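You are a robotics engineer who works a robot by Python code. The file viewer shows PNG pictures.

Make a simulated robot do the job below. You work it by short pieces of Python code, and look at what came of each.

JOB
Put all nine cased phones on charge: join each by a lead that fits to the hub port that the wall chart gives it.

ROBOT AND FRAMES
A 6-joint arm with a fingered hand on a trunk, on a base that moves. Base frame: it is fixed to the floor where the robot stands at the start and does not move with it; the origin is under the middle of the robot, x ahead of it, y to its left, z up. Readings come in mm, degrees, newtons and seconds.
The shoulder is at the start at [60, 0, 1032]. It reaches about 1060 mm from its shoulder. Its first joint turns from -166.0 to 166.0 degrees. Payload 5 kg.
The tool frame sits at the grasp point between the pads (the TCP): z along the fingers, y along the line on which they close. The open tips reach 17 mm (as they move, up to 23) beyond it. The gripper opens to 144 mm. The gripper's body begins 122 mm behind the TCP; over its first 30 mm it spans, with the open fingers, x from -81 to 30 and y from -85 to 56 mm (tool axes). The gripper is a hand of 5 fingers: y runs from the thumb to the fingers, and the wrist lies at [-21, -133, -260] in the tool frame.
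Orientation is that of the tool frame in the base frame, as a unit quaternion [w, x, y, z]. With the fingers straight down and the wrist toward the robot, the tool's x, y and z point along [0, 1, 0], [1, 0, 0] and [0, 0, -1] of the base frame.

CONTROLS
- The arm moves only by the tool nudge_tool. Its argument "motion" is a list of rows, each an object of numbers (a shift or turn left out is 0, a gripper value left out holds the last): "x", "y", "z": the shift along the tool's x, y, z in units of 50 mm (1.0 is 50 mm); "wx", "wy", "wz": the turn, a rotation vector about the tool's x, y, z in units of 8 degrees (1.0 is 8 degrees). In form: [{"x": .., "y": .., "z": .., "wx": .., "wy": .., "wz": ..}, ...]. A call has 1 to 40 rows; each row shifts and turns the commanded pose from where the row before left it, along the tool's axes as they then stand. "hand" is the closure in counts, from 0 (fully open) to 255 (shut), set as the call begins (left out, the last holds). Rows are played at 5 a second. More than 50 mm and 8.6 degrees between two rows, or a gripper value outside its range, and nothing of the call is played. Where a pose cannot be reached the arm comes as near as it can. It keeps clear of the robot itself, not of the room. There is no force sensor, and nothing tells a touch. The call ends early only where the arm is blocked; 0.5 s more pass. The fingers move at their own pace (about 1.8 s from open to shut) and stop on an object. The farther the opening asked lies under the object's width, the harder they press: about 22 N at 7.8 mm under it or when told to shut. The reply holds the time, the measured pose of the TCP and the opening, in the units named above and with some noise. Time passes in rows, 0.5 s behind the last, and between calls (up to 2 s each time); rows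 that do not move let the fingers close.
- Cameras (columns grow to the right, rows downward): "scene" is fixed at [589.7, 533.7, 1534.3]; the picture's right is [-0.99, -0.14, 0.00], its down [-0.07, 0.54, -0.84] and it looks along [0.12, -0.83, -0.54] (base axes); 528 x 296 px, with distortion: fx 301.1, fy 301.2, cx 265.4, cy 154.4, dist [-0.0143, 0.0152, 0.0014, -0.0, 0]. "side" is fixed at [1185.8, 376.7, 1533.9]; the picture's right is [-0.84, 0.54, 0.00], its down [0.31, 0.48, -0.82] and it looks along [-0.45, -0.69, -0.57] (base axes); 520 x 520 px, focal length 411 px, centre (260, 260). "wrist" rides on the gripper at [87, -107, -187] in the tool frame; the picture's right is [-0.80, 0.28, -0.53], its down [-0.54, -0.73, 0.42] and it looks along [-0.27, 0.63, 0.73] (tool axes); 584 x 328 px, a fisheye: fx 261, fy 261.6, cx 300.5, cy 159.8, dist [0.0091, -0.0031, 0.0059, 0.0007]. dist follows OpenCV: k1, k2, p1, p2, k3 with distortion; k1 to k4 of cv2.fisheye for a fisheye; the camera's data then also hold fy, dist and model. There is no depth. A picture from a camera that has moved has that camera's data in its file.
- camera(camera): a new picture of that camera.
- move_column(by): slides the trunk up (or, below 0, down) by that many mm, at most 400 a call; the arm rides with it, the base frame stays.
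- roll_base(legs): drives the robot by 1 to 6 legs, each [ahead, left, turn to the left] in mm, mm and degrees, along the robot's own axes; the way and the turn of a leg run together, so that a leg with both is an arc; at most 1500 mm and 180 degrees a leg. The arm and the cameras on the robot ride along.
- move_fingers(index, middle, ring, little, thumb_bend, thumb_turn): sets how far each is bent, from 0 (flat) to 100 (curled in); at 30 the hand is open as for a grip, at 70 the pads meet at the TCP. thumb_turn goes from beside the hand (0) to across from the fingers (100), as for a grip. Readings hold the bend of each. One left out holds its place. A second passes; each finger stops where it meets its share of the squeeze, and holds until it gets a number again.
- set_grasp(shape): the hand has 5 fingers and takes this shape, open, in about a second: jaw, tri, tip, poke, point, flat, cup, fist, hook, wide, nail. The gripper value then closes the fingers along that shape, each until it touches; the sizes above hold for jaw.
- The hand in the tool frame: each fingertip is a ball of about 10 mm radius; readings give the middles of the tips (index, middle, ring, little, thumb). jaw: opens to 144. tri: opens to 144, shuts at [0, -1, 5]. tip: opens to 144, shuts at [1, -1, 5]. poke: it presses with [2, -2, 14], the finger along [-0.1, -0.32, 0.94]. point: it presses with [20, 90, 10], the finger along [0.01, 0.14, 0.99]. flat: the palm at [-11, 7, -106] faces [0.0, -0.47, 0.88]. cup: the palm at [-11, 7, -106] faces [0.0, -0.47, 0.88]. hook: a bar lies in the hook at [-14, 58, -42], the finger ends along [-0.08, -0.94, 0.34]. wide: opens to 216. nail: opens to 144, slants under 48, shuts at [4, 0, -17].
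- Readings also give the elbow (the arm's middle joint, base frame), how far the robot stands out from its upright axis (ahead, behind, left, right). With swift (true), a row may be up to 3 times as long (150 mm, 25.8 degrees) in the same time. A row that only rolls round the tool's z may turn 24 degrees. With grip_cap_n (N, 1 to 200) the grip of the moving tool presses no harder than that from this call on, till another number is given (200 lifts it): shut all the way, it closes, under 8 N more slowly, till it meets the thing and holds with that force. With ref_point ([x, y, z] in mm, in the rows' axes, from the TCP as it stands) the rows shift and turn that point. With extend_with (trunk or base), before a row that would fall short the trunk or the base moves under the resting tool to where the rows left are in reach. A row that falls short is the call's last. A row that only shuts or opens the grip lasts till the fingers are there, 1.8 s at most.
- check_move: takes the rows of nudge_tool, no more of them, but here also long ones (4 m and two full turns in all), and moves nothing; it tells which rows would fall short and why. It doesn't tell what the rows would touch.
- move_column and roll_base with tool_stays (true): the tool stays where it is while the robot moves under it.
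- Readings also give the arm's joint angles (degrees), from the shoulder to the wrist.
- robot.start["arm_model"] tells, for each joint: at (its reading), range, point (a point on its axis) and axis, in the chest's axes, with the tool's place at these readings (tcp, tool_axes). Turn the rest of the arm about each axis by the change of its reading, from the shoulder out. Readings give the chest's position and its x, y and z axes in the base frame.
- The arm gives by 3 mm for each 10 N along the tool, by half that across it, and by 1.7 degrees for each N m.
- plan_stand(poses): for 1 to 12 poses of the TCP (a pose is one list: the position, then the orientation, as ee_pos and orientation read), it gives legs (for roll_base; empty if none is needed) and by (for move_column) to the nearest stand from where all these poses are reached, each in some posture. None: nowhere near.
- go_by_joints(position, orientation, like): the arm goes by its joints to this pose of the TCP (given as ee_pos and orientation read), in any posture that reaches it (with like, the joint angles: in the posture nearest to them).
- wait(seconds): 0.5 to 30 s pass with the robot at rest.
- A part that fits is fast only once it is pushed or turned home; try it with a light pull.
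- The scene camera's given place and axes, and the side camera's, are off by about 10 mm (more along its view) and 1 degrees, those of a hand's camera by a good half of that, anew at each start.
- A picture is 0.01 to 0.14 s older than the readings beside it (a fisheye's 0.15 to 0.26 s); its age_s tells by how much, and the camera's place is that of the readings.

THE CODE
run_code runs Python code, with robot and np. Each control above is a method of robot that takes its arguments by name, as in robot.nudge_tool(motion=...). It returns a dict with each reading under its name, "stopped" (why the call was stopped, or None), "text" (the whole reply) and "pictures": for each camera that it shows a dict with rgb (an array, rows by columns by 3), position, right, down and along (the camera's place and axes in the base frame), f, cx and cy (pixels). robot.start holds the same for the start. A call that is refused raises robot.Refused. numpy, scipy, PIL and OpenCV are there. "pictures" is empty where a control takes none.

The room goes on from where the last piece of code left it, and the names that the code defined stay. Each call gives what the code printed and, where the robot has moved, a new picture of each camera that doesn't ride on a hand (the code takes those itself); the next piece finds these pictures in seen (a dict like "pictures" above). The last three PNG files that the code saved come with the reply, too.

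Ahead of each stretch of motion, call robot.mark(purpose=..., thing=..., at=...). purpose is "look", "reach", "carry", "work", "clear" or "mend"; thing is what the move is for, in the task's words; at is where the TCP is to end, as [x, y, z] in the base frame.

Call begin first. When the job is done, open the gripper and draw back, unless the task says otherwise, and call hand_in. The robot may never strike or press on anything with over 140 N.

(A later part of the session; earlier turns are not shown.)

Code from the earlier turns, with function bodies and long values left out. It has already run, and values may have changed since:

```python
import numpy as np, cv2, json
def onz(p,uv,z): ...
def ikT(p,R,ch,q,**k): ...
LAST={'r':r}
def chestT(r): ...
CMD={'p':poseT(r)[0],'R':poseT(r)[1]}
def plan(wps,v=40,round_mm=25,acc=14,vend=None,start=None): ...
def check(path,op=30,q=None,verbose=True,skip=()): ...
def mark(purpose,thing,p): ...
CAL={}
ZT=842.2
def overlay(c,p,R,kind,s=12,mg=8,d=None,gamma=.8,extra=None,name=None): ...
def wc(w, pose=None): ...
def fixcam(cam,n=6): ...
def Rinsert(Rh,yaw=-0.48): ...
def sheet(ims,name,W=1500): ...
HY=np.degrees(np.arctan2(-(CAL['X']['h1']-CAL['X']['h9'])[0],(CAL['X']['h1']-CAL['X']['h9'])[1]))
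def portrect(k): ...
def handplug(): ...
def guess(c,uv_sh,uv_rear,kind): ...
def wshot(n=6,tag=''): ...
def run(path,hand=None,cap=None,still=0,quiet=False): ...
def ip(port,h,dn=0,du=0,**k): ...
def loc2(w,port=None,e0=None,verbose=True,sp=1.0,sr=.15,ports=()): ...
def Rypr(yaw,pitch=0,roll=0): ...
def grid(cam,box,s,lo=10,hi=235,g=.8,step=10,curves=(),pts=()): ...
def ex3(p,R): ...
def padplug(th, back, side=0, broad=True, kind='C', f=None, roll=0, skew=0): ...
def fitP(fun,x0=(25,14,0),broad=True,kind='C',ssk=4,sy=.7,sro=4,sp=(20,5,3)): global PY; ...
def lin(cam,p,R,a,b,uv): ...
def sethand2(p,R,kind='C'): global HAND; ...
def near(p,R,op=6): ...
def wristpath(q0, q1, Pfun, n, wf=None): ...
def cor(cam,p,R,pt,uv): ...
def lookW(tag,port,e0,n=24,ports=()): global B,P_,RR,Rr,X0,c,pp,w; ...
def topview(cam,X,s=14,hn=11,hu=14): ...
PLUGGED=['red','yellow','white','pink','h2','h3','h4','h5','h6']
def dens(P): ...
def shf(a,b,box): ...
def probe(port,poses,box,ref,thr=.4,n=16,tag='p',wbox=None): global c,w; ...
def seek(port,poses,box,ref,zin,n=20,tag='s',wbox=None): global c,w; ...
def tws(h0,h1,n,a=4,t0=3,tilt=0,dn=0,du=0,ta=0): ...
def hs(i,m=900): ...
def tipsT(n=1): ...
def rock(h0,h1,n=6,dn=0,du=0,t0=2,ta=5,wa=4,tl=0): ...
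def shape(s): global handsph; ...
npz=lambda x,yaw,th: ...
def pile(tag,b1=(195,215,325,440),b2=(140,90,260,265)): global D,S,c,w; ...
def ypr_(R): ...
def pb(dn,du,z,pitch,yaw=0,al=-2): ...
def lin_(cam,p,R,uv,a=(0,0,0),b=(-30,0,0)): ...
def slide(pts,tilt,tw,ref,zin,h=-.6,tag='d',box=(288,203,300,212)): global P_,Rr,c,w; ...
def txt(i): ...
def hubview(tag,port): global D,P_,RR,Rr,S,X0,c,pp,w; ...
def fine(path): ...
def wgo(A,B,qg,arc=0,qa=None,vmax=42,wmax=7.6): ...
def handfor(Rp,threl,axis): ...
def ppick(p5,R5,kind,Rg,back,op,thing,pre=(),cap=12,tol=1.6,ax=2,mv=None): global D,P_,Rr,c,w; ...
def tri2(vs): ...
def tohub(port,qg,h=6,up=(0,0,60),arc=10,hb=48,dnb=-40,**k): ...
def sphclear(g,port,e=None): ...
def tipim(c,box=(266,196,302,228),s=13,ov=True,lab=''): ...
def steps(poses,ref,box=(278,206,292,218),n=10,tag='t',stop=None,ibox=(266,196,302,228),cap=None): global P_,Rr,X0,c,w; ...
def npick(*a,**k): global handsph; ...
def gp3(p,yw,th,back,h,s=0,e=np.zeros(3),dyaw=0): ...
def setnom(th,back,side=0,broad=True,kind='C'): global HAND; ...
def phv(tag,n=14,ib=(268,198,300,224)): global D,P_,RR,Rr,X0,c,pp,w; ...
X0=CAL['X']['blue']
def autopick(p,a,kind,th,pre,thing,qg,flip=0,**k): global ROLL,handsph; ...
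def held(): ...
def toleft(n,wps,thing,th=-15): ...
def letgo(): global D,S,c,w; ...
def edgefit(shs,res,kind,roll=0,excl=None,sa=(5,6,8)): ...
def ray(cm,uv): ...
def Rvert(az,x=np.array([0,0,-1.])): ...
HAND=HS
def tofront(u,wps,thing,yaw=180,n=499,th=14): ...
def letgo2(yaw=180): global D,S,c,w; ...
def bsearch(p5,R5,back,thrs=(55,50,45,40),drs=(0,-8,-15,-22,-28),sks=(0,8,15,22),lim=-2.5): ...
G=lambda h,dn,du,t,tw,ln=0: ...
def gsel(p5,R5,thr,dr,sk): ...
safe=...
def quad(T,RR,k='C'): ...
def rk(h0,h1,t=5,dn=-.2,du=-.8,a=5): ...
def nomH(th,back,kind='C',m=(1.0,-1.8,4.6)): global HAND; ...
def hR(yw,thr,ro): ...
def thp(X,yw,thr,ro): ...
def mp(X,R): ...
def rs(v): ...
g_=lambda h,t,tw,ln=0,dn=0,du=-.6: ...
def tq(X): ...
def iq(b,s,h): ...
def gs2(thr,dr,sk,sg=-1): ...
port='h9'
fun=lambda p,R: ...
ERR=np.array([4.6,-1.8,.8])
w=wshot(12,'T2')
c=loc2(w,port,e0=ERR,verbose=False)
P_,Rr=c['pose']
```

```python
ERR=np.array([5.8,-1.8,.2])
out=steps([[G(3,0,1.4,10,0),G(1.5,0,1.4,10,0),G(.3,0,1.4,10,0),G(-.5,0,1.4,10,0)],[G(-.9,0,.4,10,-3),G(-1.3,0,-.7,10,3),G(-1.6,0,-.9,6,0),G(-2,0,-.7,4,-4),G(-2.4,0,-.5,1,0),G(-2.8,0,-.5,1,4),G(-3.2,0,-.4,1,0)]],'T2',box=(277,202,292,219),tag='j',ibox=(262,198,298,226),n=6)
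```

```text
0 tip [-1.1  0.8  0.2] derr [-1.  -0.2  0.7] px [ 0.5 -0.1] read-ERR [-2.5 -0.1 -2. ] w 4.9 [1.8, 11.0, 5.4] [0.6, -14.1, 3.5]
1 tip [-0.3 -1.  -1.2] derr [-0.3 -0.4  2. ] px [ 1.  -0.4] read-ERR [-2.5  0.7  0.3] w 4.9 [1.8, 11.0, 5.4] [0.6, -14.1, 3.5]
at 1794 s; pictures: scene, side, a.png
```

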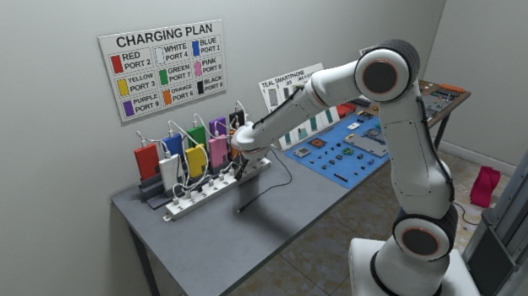

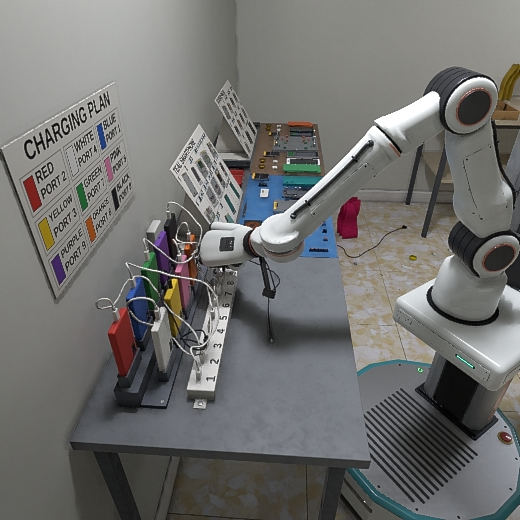

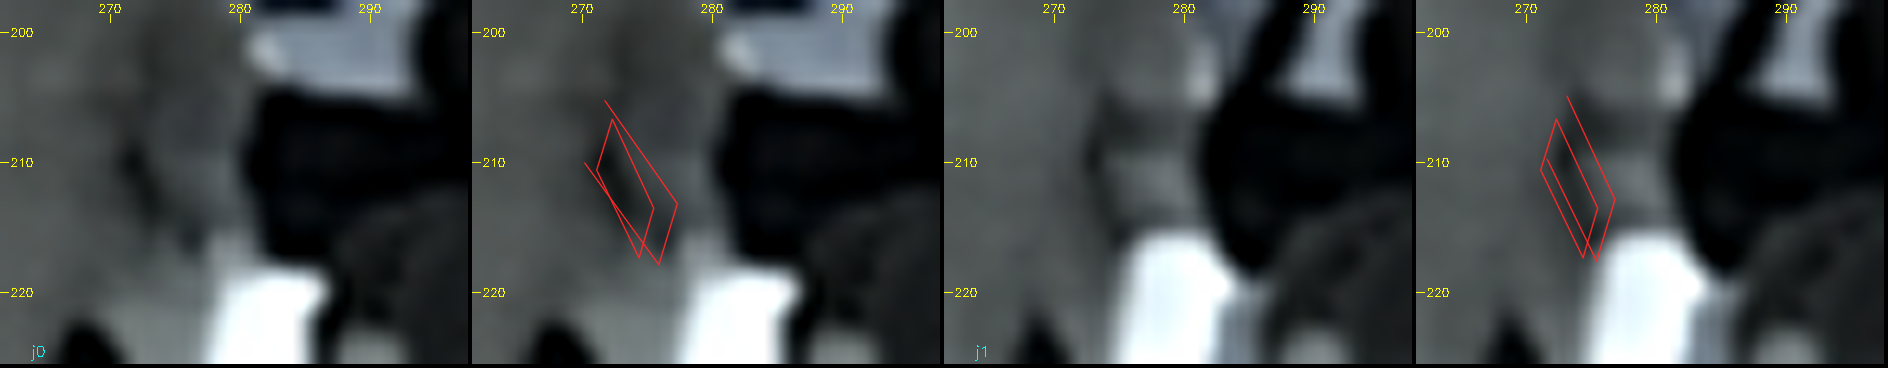

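```python
ERR=np.array([5.4,-1.8,.8])
out=steps([rock(-3.2,-6,6,0,0,t0=0,ta=3,wa=5),rock(-6,-9,6,0,0,t0=0,ta=3,wa=4)],'T2',box=(277,202,292,219),tag='k',cap=16,ibox=(262,196,312,226),n=6,stop=lambda o,d,s:s[0]>3.2)
```

```text
0 tip [ 0.2 -0.3 -3. ] derr [ 0.1 -0.2  3. ] px [ 1.6 -0.5] read-ERR [-1.4  0.4  0.7] w 3.8 [2.9, 10.7, 5.6] [0.1, -13.0, 4.0]
1 tip [-0.7  0.  -4.3] derr [-0.7  0.2  4.7] px [ 2.6 -0.4] read-ERR [-1.1  2.1  2.5] w 4.2 [2.4, 12.3, 5.8] [-1.0, -12.8, 3.4]
at 1797 s; pictures: scene, side, a.png
```

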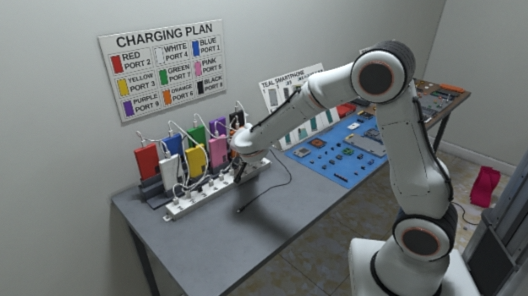

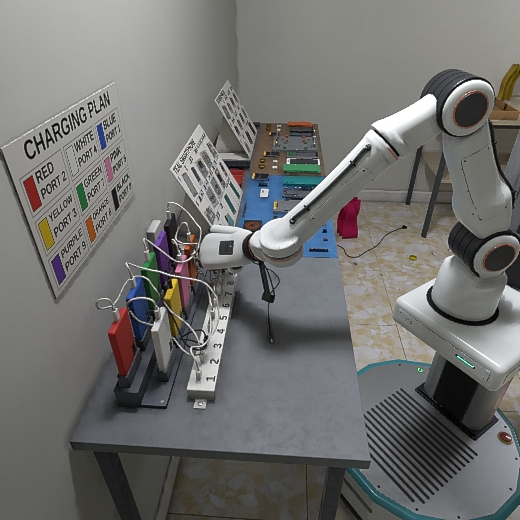

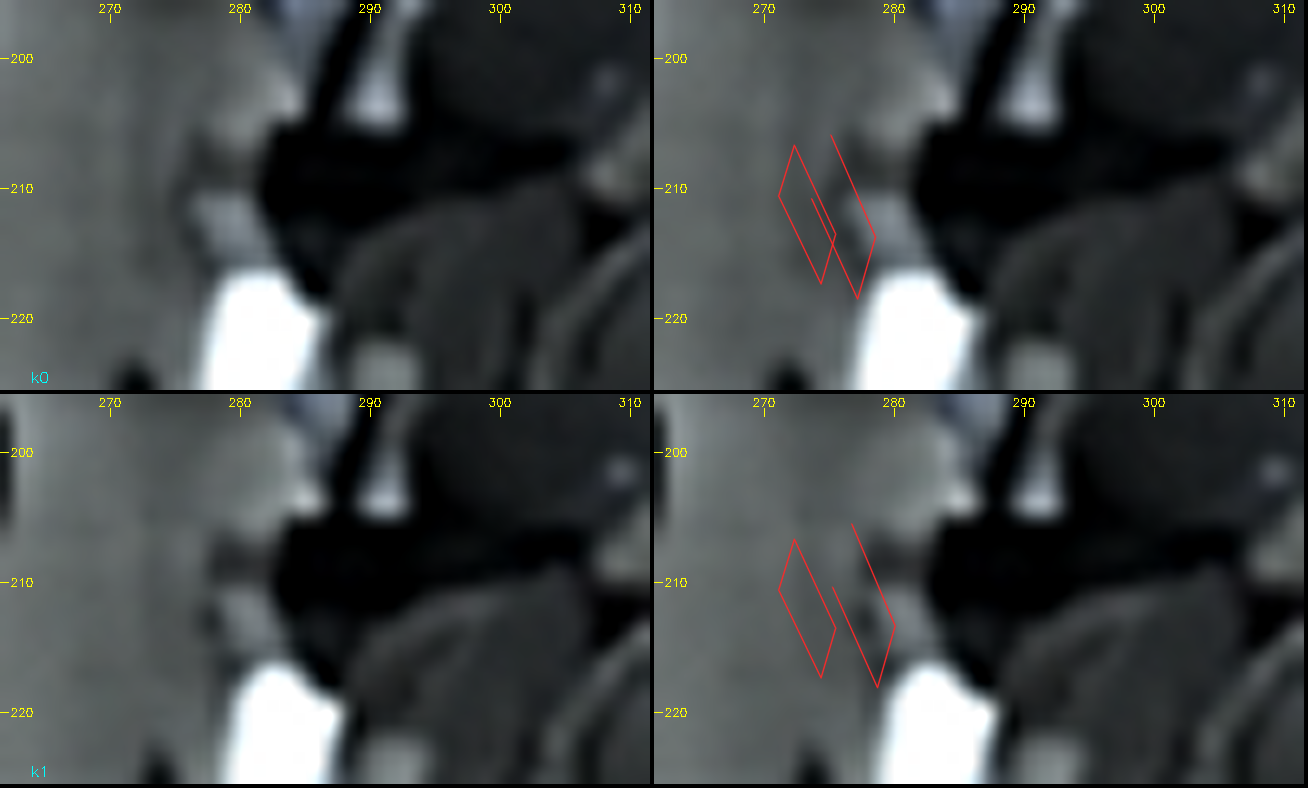

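```python
out=steps([rock(-9,-13,6,0,-.3,t0=0,ta=3,wa=4)+rock(-13,-16,6,0,-.3,t0=0,ta=2.5,wa=3),rock(-16,-18,4,0,-.3,t0=0,ta=1.5,wa=2)],'T2',box=(277,202,292,219),tag='l',ibox=(266,196,312,226),n=6)
```

```text
0 tip [ -0.6   0.  -13.7] derr [-0.7  0.5  2.3] px [2.7 0. ] read-ERR [-0.7  2.3  3.8] w 4.6 [2.4, 12.3, 5.8] [-2.5, -11.3, 2.6]
1 tip [ -0.1   1.  -12.8] derr [-0.2  1.6  5.1] px [3.8 0.5] read-ERR [-0.9  3.1  4.8] w 4.6 [2.4, 12.3, 5.8] [-3.2, -11.2, 3.0]
at 1801 s; pictures: scene, side, a.png
```

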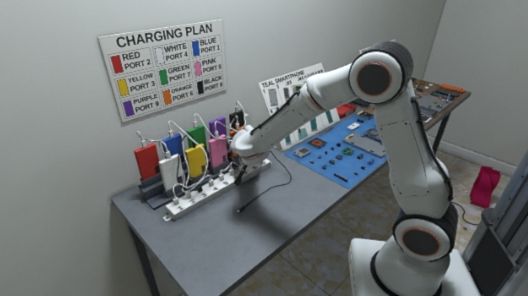

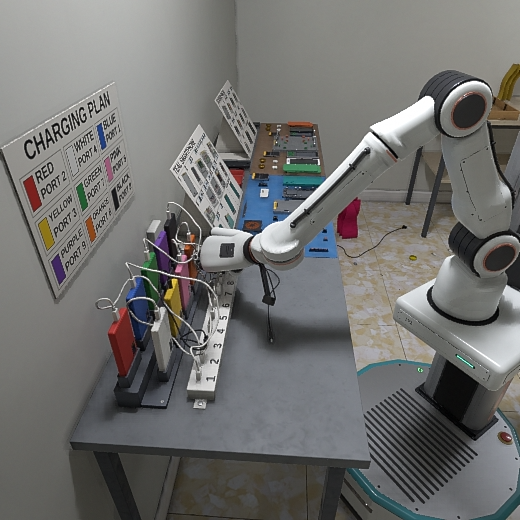

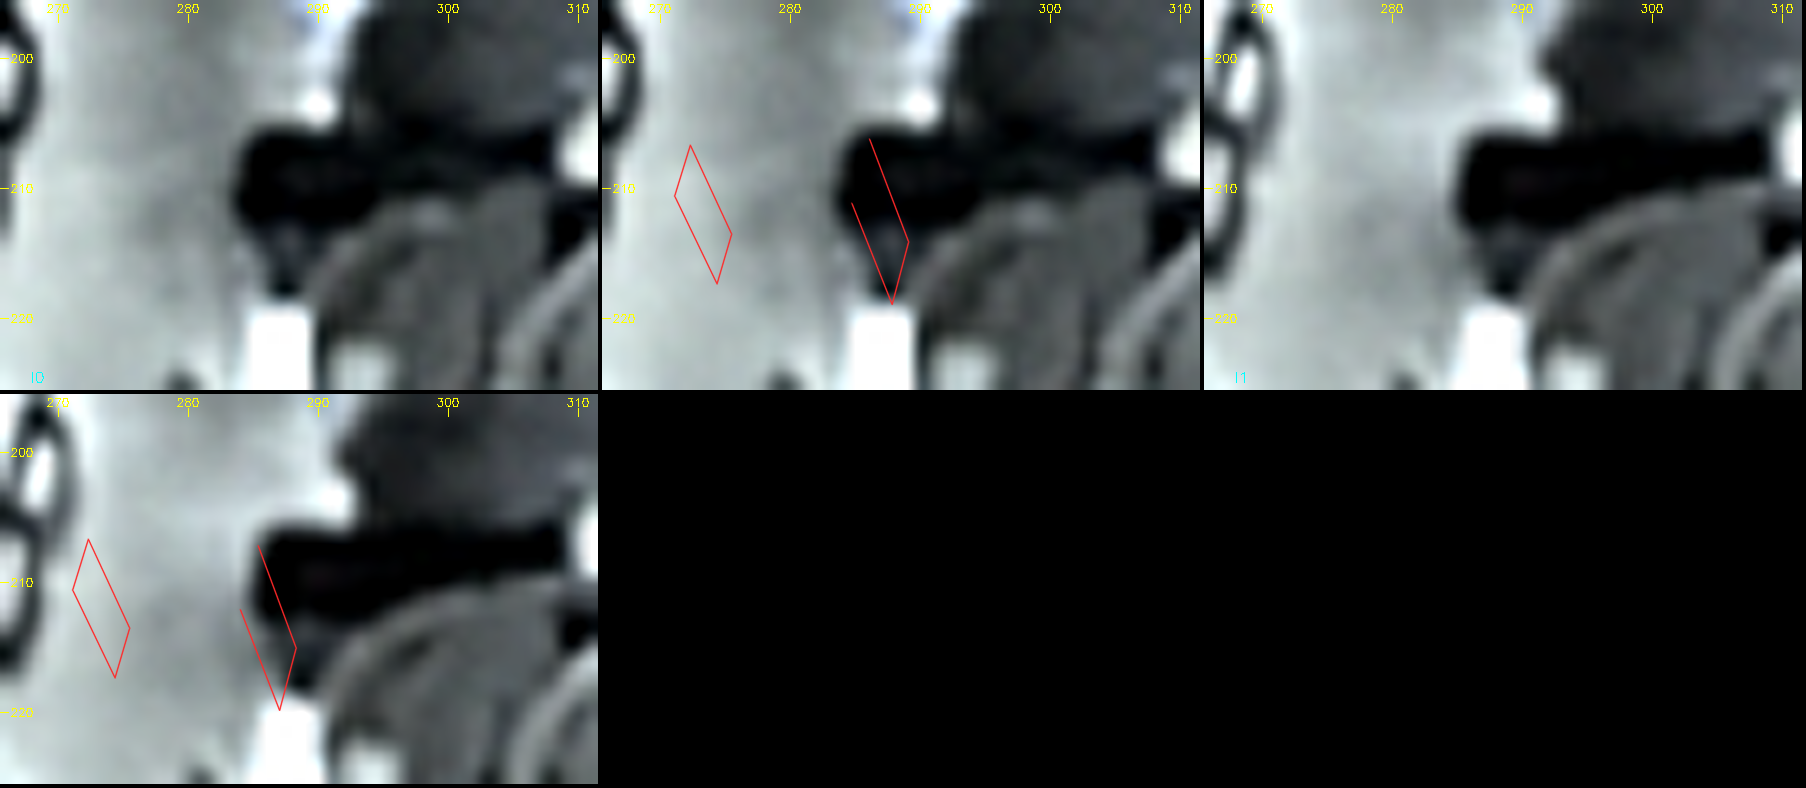

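```python
out=steps([[G(-13,0,-.3,0,0),G(-10.5,0,-.3,0,0),G(-8.8,0,-.3,0,0)]],'T2',box=(277,202,292,219),tag='m',ibox=(266,196,312,226),cap=12,n=5)
run([G(-10,0,-.3,0,0)],hand=220,still=2,quiet=True); p0,R0=CMD['p'].copy(),CMD['R'].copy(); PLUGGED.append('h9')
path=plan([(p0+[0,8,22],R0),(p0+[-8,28,62],R0),(p0+[-110,70,95],R0)],v=22,acc=8,round_mm=14); safe(path,20,m=-1); mark('clear','hub plug in port 9',path[-1][0]); run(path,quiet=True); shape('nail')
w=wshot(6,'h9done'); c9=loc2(w,'h9',e0=ERR,verbose=False); D=fixcam('side',8); S=fixcam('scene',6); Rv_=Rinsert(np.eye(3),HY)
sheet([overlay(c9,CAL['X'][k],Rv_,'A',s=9,mg=4,gamma=.8) for k in ('h9','h8','h7')]+[grid(D,(255,320,290,355),14,step=5),grid(S,(225,195,260,220),14,step=5),grid(D,(130,190,340,360),4,step=20)],'b.png',1960)
```

```text
0 tip [ -0.7   1.2 -10.6] derr [-0.6  1.6 -1.8] px [3.3 0.7] read-ERR [-1.3  2.6 -3.2] w 0.5 [2.3, 10.7, 7.1] [-2.1, -13.6, 4.3]
rows 11 ikerr 0.0 qend [ 11.  -1. 127. -93.  63.  44.] qmin [  11.   -1.  115. -105.   50.   44.] qmax [ 25.  20. 127. -93.  63.  59.] dq [2. 3. 2. 3. 2. 4.]
  clear {'table': (39.2, 11, 0), 'hub': (9.2, 11, 0), 'front': (15.4, 54, 0), 'rack': (31.5, 1, 0), 'plate': (37.8, 0, 0)}
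at 1812 s; pictures: scene, side, a.png, b.png
```

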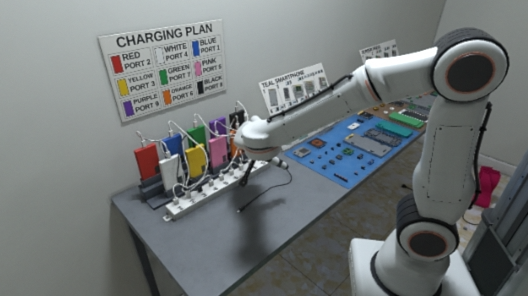

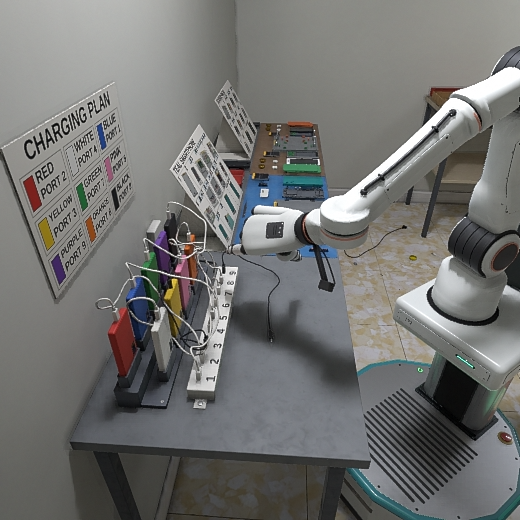

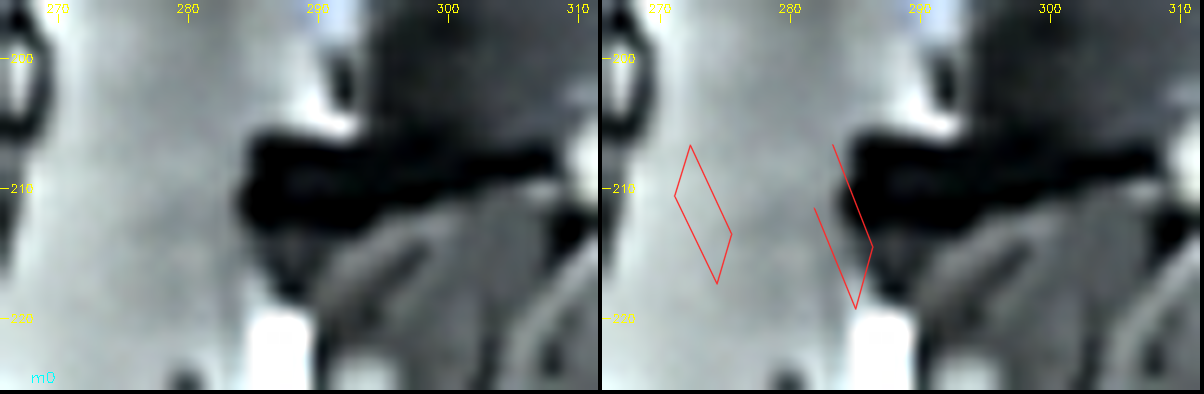

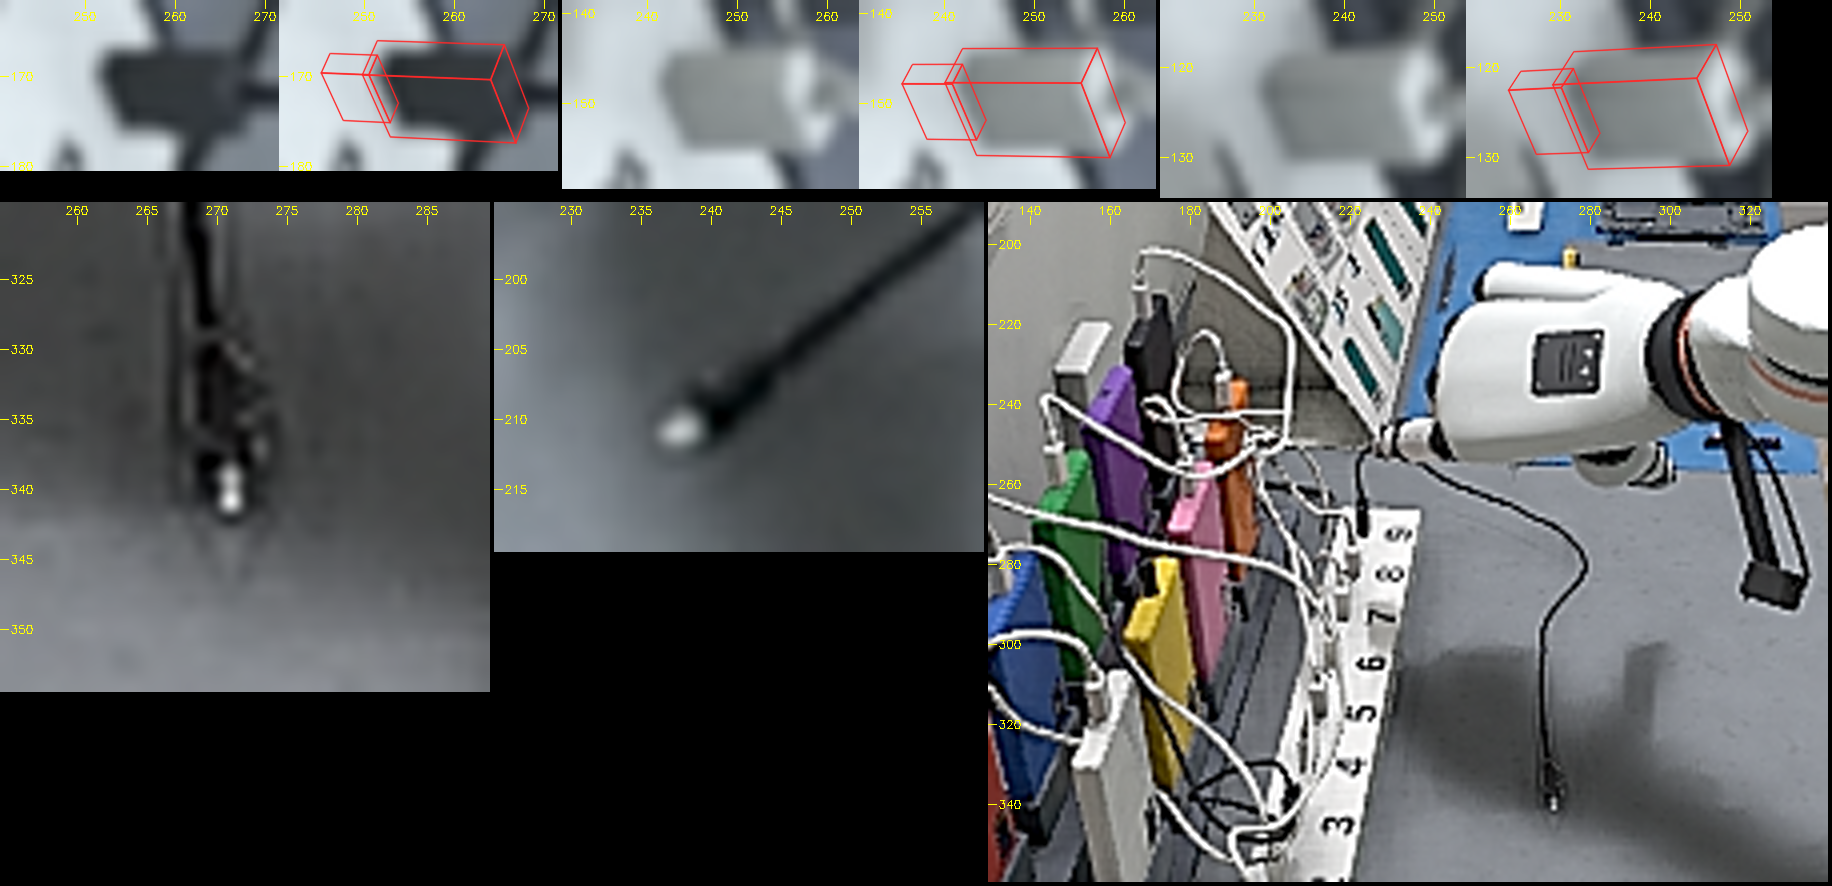

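```python
pB,yw=guess(D,(271,338),(270.3,331),'B'); print(pB,yw); yw=93; g=gp3(pB,yw,24,13,7.6); hv=(g[0]-g[1][:,0]*12-g[1][:,2]*30+[0,0,6],g[1])
q1,e_,_=ikT(*hv,chestT(LAST['r']),np.array([-5,10,130,-50,30,40.])); print(q1.round(0),e_)
path=fine(wgo((CMD['p'],CMD['R']),hv,q1,arc=45,wmax=8.2)); safe(path,24,m=2,skip=()); check([g],20,q=q1); mark('reach','round plug of the black lead for the purple phone',g[0]); run(path,hand=216,cap=5,still=1,quiet=True)
w=wshot(8,'U0'); c=wc(w); e=c['pose'][0]-CMD['p']; print(e.round(1)); sheet([overlay(c,pB,Rypr(yw,0,0),'B',s=16,mg=12,gamma=.6)],'a.png',1960)
```

```text
[724.88 330.73 846.25] 96.38243877134398
[ 41.   4. 137. -88. -27. 111.] 0.00019016122568726586
rows 13 ikerr 0.0 qend [ 41.   4. 137. -88. -27. 111.] qmin [ 12. -17. 128. -93. -27.  45.] qmax [ 41.   4. 143. -88.  62. 111.] dq [ 4.  5.  3.  1. 10.  8.]
  clear {'table': (23.9, 0, 12), 'hub': (40.9, 6, 12)}
rows 1 ikerr 0.0 qend [ 37.   8. 137. -73. -24.  98.] qmin [ 37.   8. 137. -73. -24.  98.] qmax [ 37.   8. 137. -73. -24.  98.] dq 
  clear {'table': (-4.6, 0, 0), 'hub': (30.9, 6, 0)}
[ 2.3 -2.7 -0.8]
at 1816 s; pictures: scene, side, a.png
```

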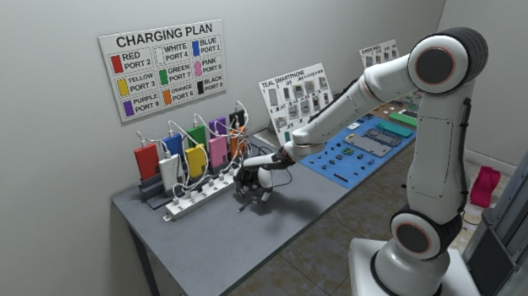

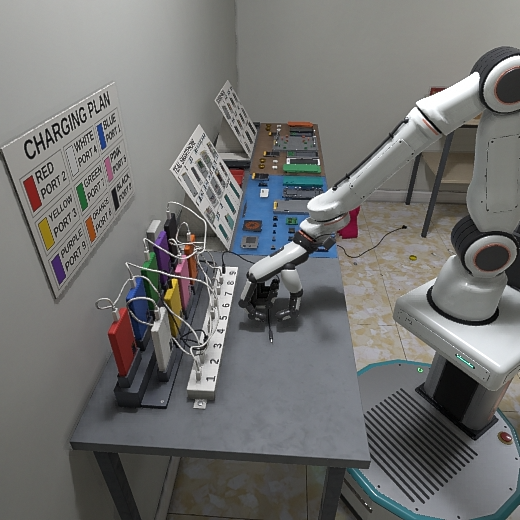

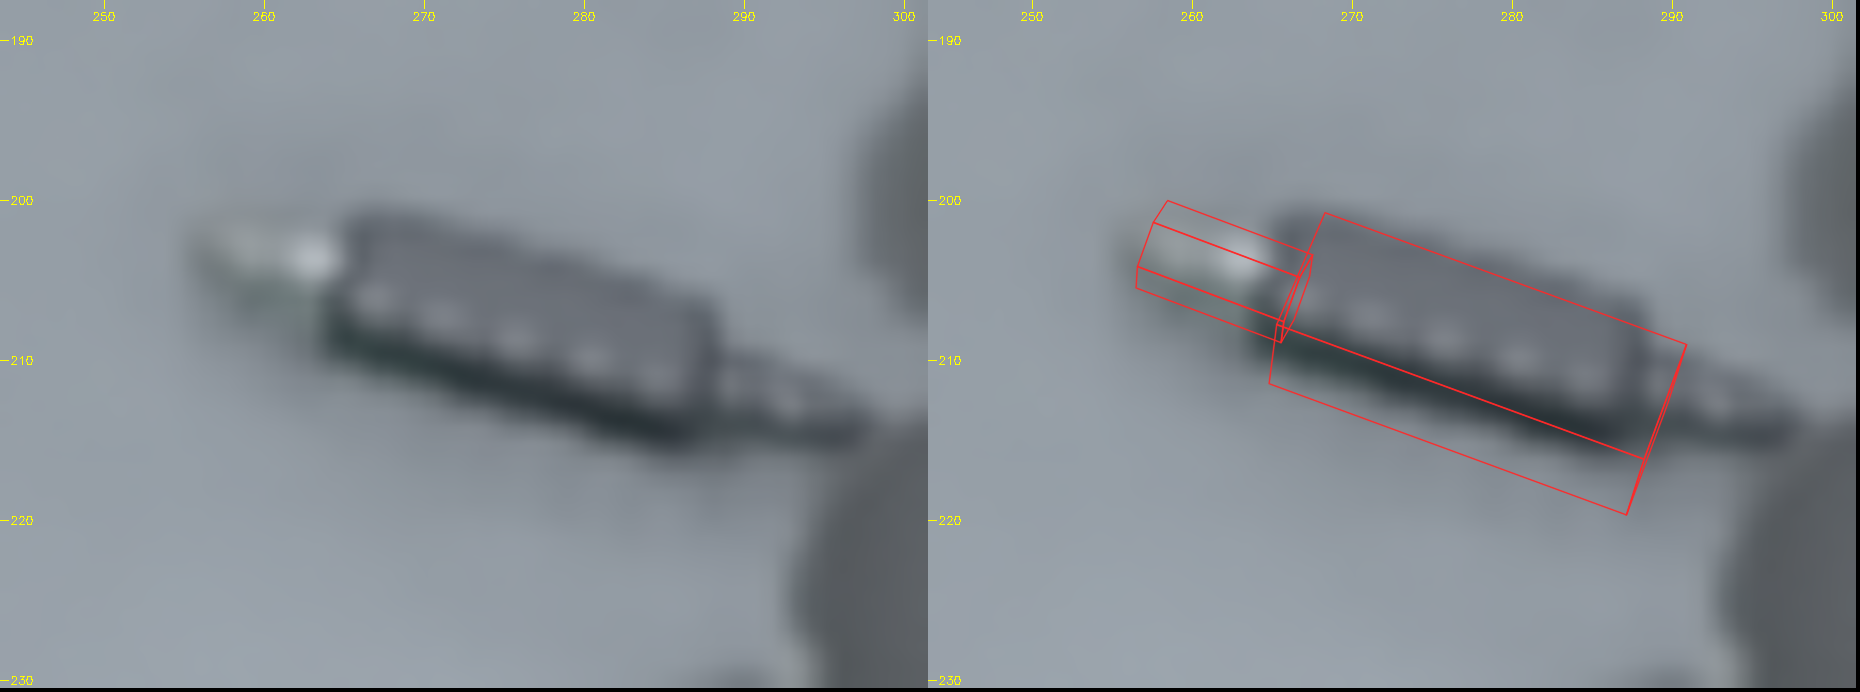

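```python
s0=np.ravel(onz(c,(264.3,205),ZT+4.2)); r0=np.ravel(onz(c,(287.5,211.2),ZT+4.2)); yw=np.degrees(np.arctan2(*(s0-r0)[[1,0]])); pB=s0; RB=Rypr(yw,0,0); print(pB,yw)
g=gp3(pB,yw,23,14,7.8,0,np.array([e[0],e[1],0])); path=fine(plan([(g[0]+[0,0,12],g[1]),g],v=14,acc=8,vend=3,round_mm=6)); run(path,hand=219,still=1,quiet=True); w1=wshot(3,'U1'); c1=wc(w1); print((c1['pose'][0]-CMD['p']).round(1))
run([],hand=255,cap=6,still=4,quiet=True); print(held()); mark('carry','round plug to the purple phone',CAL['X']['purple']+[0,0,25])
run(fine(plan([(CMD['p']+[0,0,8],CMD['R']),(CMD['p']+[0,-4,30],CMD['R'])],v=10,acc=6,vend=4)),quiet=True,cap=8)
w=wshot(6,'U3'); c=wc(w); P_,Rr=c['pose']; f=np.array(LAST['r']['fingertips']); print(held(),f[0],f[4])
setnom(23,14,5,True,'B'); ph,Rh=handplug(); sheet([overlay(c1,pB,RB,'B',s=9,mg=6,gamma=.6),overlay(c,P_+Rr@ph,Rr@Rh,'B',s=16,mg=6,gamma=.6)],'a.png',1960)
```

```text
[725.02 333.2  846.4 ] 98.84330161931416
[ 1.7 -4.   1.9]
26.7
27.2 [  5.1  12.7 -15.5] [  2.4 -14.5 -18.4]
at 1820 s; pictures: scene, side, a.png
```

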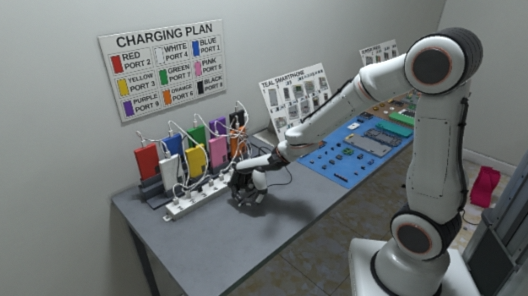

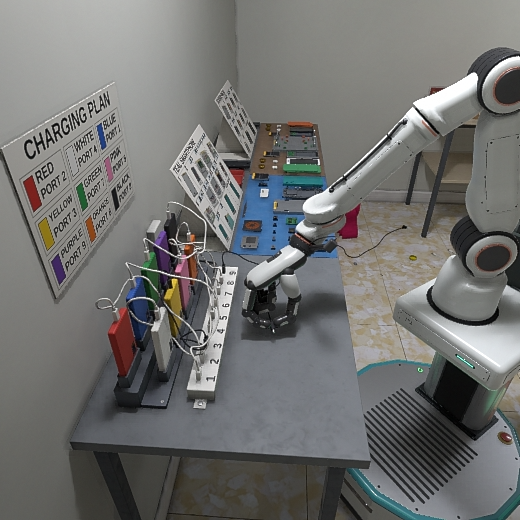

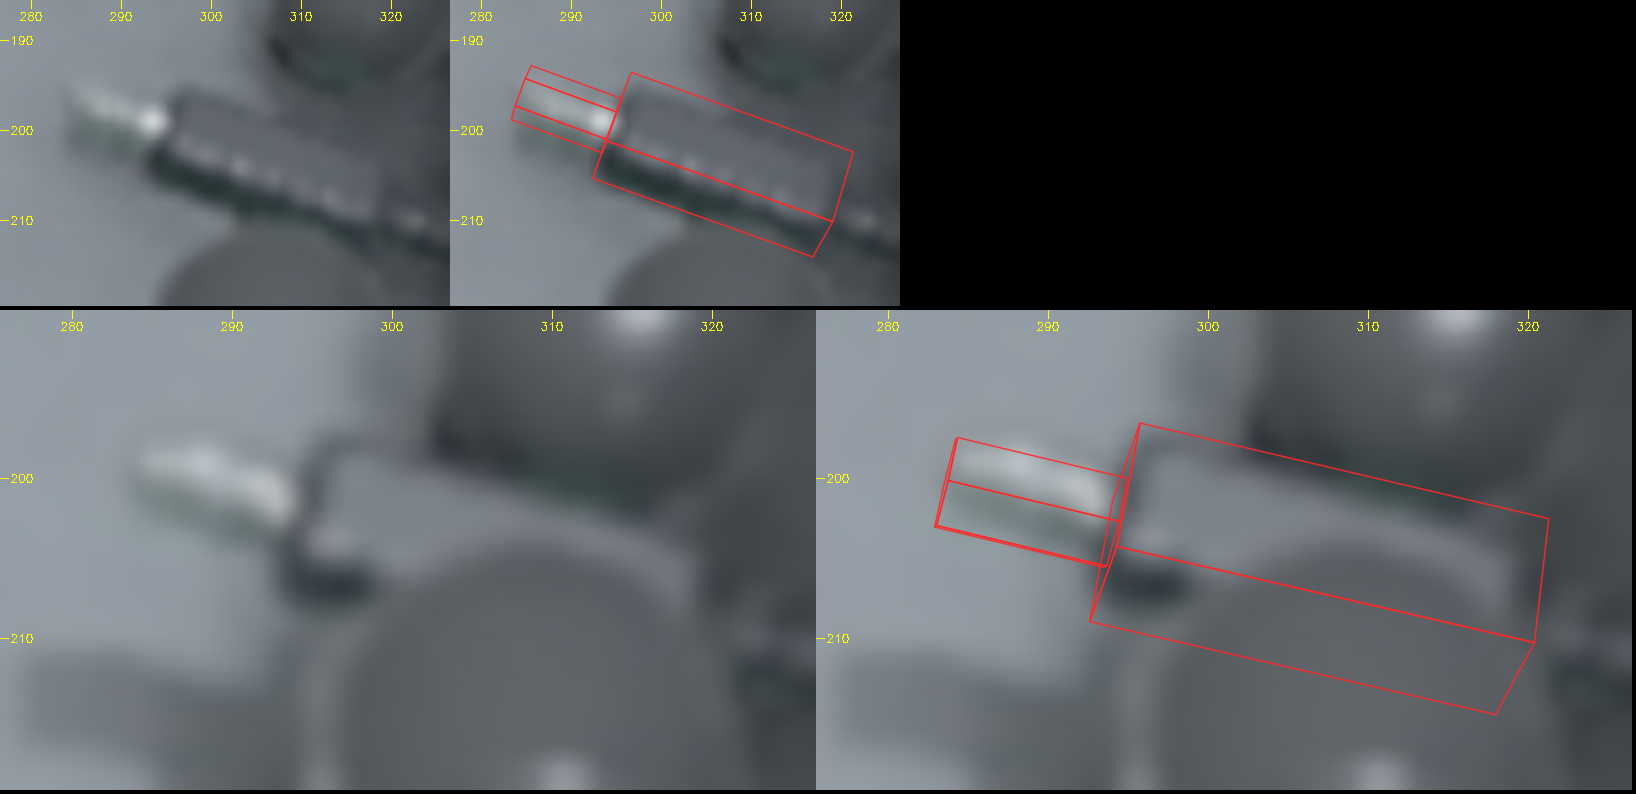

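```python
port='purple'; ERR=np.array([.8,.2,2.]); ch=chestT(LAST['r']); B=ip('purple',16,dn=-1,tilt=6)
q1,e_,_=ikT(*B,ch,np.array([22,32,75,-95,62,25.])); print(q1.round(0),e_)
for h,t in ((0,4),(-12,0)): e_,wo,qs=check([ip('purple',h,tilt=t)],6,q=q1,verbose=False); print(h,t,round(e_),qs[0].round(0),{k:v[:2] for k,v in wo.items() if v[0]<45})
A=(CMD['p']+[0,-30,110],CMD['R']); B0=ip('purple',80,dn=-160,du=20,tilt=22)
path=fine(plan([A],v=24,acc=9,vend=16)+wgo(A,B0,q1,arc=10,vmax=30,wmax=8)+plan([ip('purple',88,dn=-70,du=8,tilt=22),ip('purple',70,dn=-8,du=0,tilt=18),B],start=B0,v=20,acc=10,vend=4,round_mm=18)); qs=safe(path,6,m=3,skip=('table',))
k=len(path)-16; run(path[:k],cap=8,quiet=True); print(held()); assert held()>23
run(path[k:],still=1,quiet=True)
w=wshot(10,'v0'); c=loc2(w,'purple',e0=ERR,verbose=False); D=fixcam('side',8); P_,Rr=c['pose']; ph,Rh=handplug(); pp,RR=P_+Rr@ph,Rr@Rh; X0=CAL['X'][port]; print(c['err'].round(1), held(), LAST['r']['fingertips'][0], LAST['r']['fingertips'][4], (P_+Rr@HAND['tip']-X0).round(1))
sheet([grid(c,(255,180,330,225),13,g=.7,step=10,curves=[portrect('purple')]),overlay(c,pp,RR,'B',s=12,mg=5,gamma=.7),grid(D,(130,190,230,280),6,step=20,curves=[portrect('purple')]),overlay(D,pp,RR,'B',s=12,mg=6)],'a.png',1960)
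```

```text
[  18.   34.   77. -101.   71.   20.] 0.02977578367413288
0 4 0 [  17.   36.   78. -104.   72.   22.] {'wall': (15.9, 6), 'front': (37.0, 14), 'back': (8.9, 11)}
-12 0 0 [  17.   38.   78. -109.   75.   22.] {'wall': (15.9, 6), 'front': (24.3, 14), 'back': (-1.5, 11)}
rows 35 ikerr 0.0 qend [  18.   34.   77. -101.   71.   20.] qmin [  14.  -21.   75. -118.  -41.   14.] qmax [ 43.  34. 138. -83.  71. 146.] dq [ 4.  4.  6.  6. 10. 12.]
  clear {'table': (34.1, 0, 0), 'wall': (16.9, 6, 34), 'hub': (46.1, 21, 0), 'front': (53.1, 14, 34), 'back': (24.6, 11, 34)}
24.7
[ 3.2 -0.6 -0.1] 24.6 [5.0, 10.5, -14.8] [3.8, -14.1, -18.0] [ 1.1 -1.  13.8]
at 1829 s; pictures: scene, side, a.png
```

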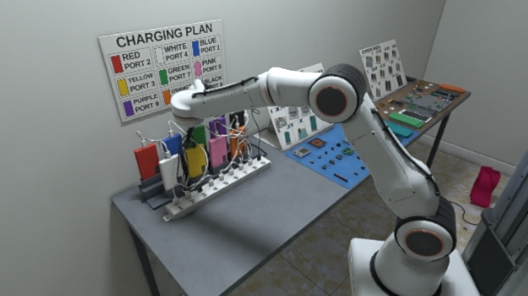

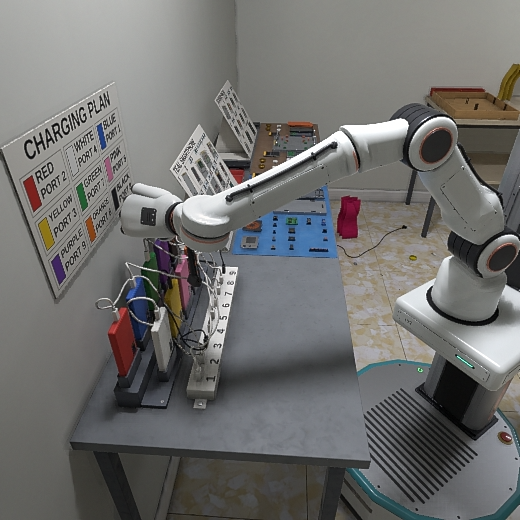

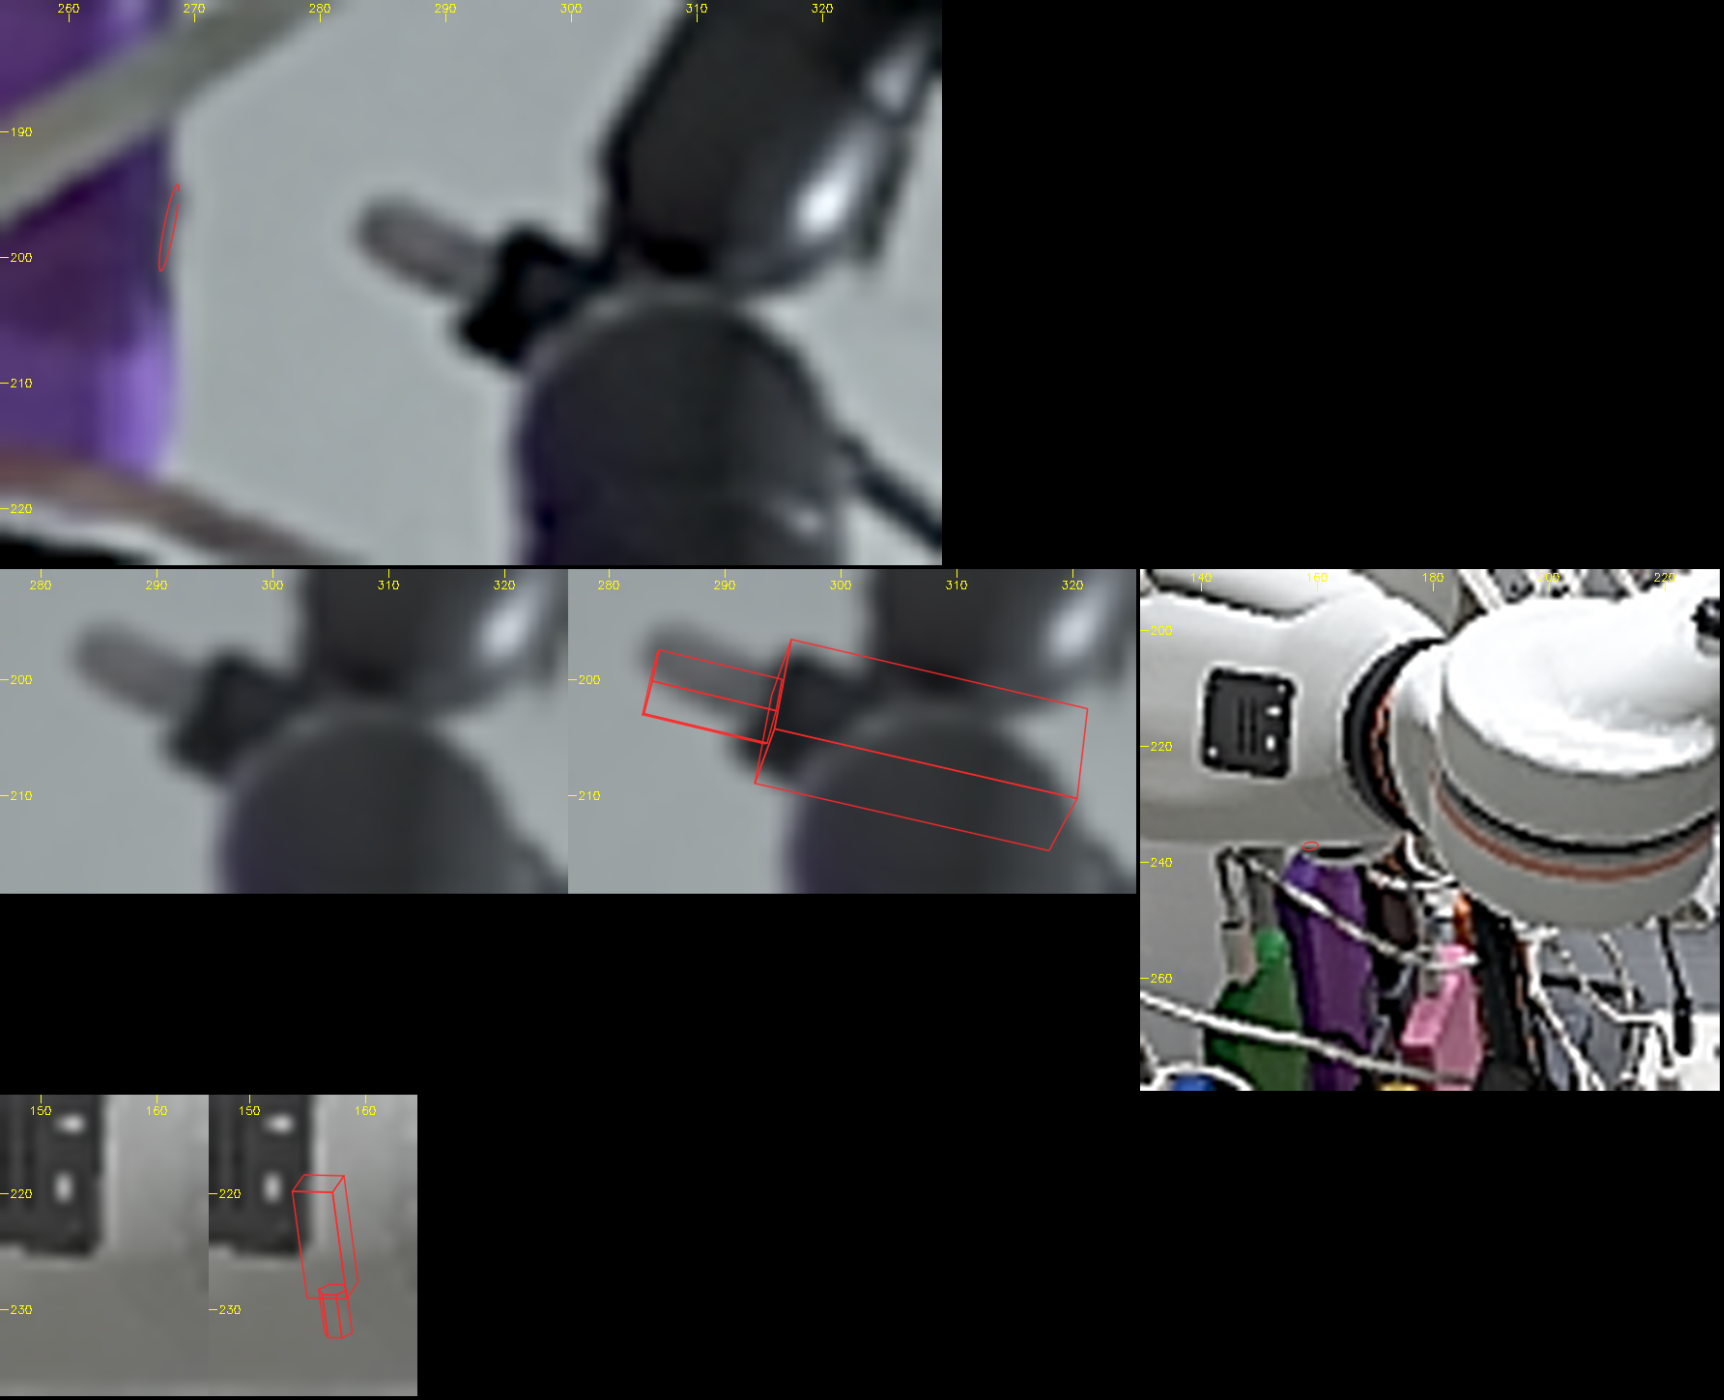

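```python
fun=lambda p,R:np.r_[cor(c,p,R,(9.5,0,0),(283.5,197.4))/.4,cor(c,p,R,(0,0,0),(293.4,202.3))/.6,lin_(c,p,R,(326,218.6),(0,0,0),(-36,0,0))/.9]
pp,RR=fitP(fun,x0=(5,14,7),broad=True,kind='B',ssk=3.5,sy=.6,sro=2,sp=(25,3,2)); sethand2(pp,RR,'B'); xh=HAND['R'][:,0]; TH=np.degrees(np.arctan2(xh[2],xh[0])); print(TH,RR[:,0].round(2),(P_+Rr@HAND['tip']-X0).round(1)); o0=overlay(c,pp,RR,'B',s=10,mg=5,gamma=.7)
AL=max(0,27-TH); ERR=np.array([3.0,-.5,.2]); path=fine(plan([G(9,0,0,AL,0),G(4,0,0,AL,0)],v=8,acc=6,vend=2)); check(path,5); run(path,still=1,quiet=True)
w=wshot(10,'v1'); c=loc2(w,'purple',e0=ERR,verbose=False); S=fixcam('scene',8); P_,Rr=c['pose']; ph,Rh=handplug(); pp,RR=P_+Rr@ph,Rr@Rh; print(c['err'].round(1), held(), (P_+Rr@HAND['tip']-X0).round(1))
sheet([o0,overlay(c,pp,RR,'B',s=10,mg=8,gamma=.7),grid(c,(268,186,304,212),20,g=.7,step=10,curves=[portrect('purple')]),overlay(S,pp,RR,'B',s=12,mg=14,gamma=.7)],'a.png',1960)
```

```text
th,back,side,skew,roll,dy [ 5.  12.4  7.8  0.7 -0.  -0.1] sd [4.9 0.5 1.  3.4 2.  0.6] res [ 0.3  0.1 -0.6 -0.2  0.2]
4.635568688664742 [ 0.05  0.4  -0.91] [ 1.3  3.1 13.5]
rows 5 ikerr 0.0 qend [  18.   34.   79. -101.   68.   19.] qmin [  18.   34.   78. -101.   68.   19.] qmax [  18.   34.   79. -101.   71.   20.] dq [0. 0. 1. 0. 1. 0.]
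  clear {'wall': (17.0, 6, 0), 'front': (44.7, 14, 4), 'back': (15.8, 11, 4)}
[ 2.6 -0.8 -0.4] 24.6 [-0.6 -0.4  3.3]
at 1830 s; pictures: scene, side, a.png
```

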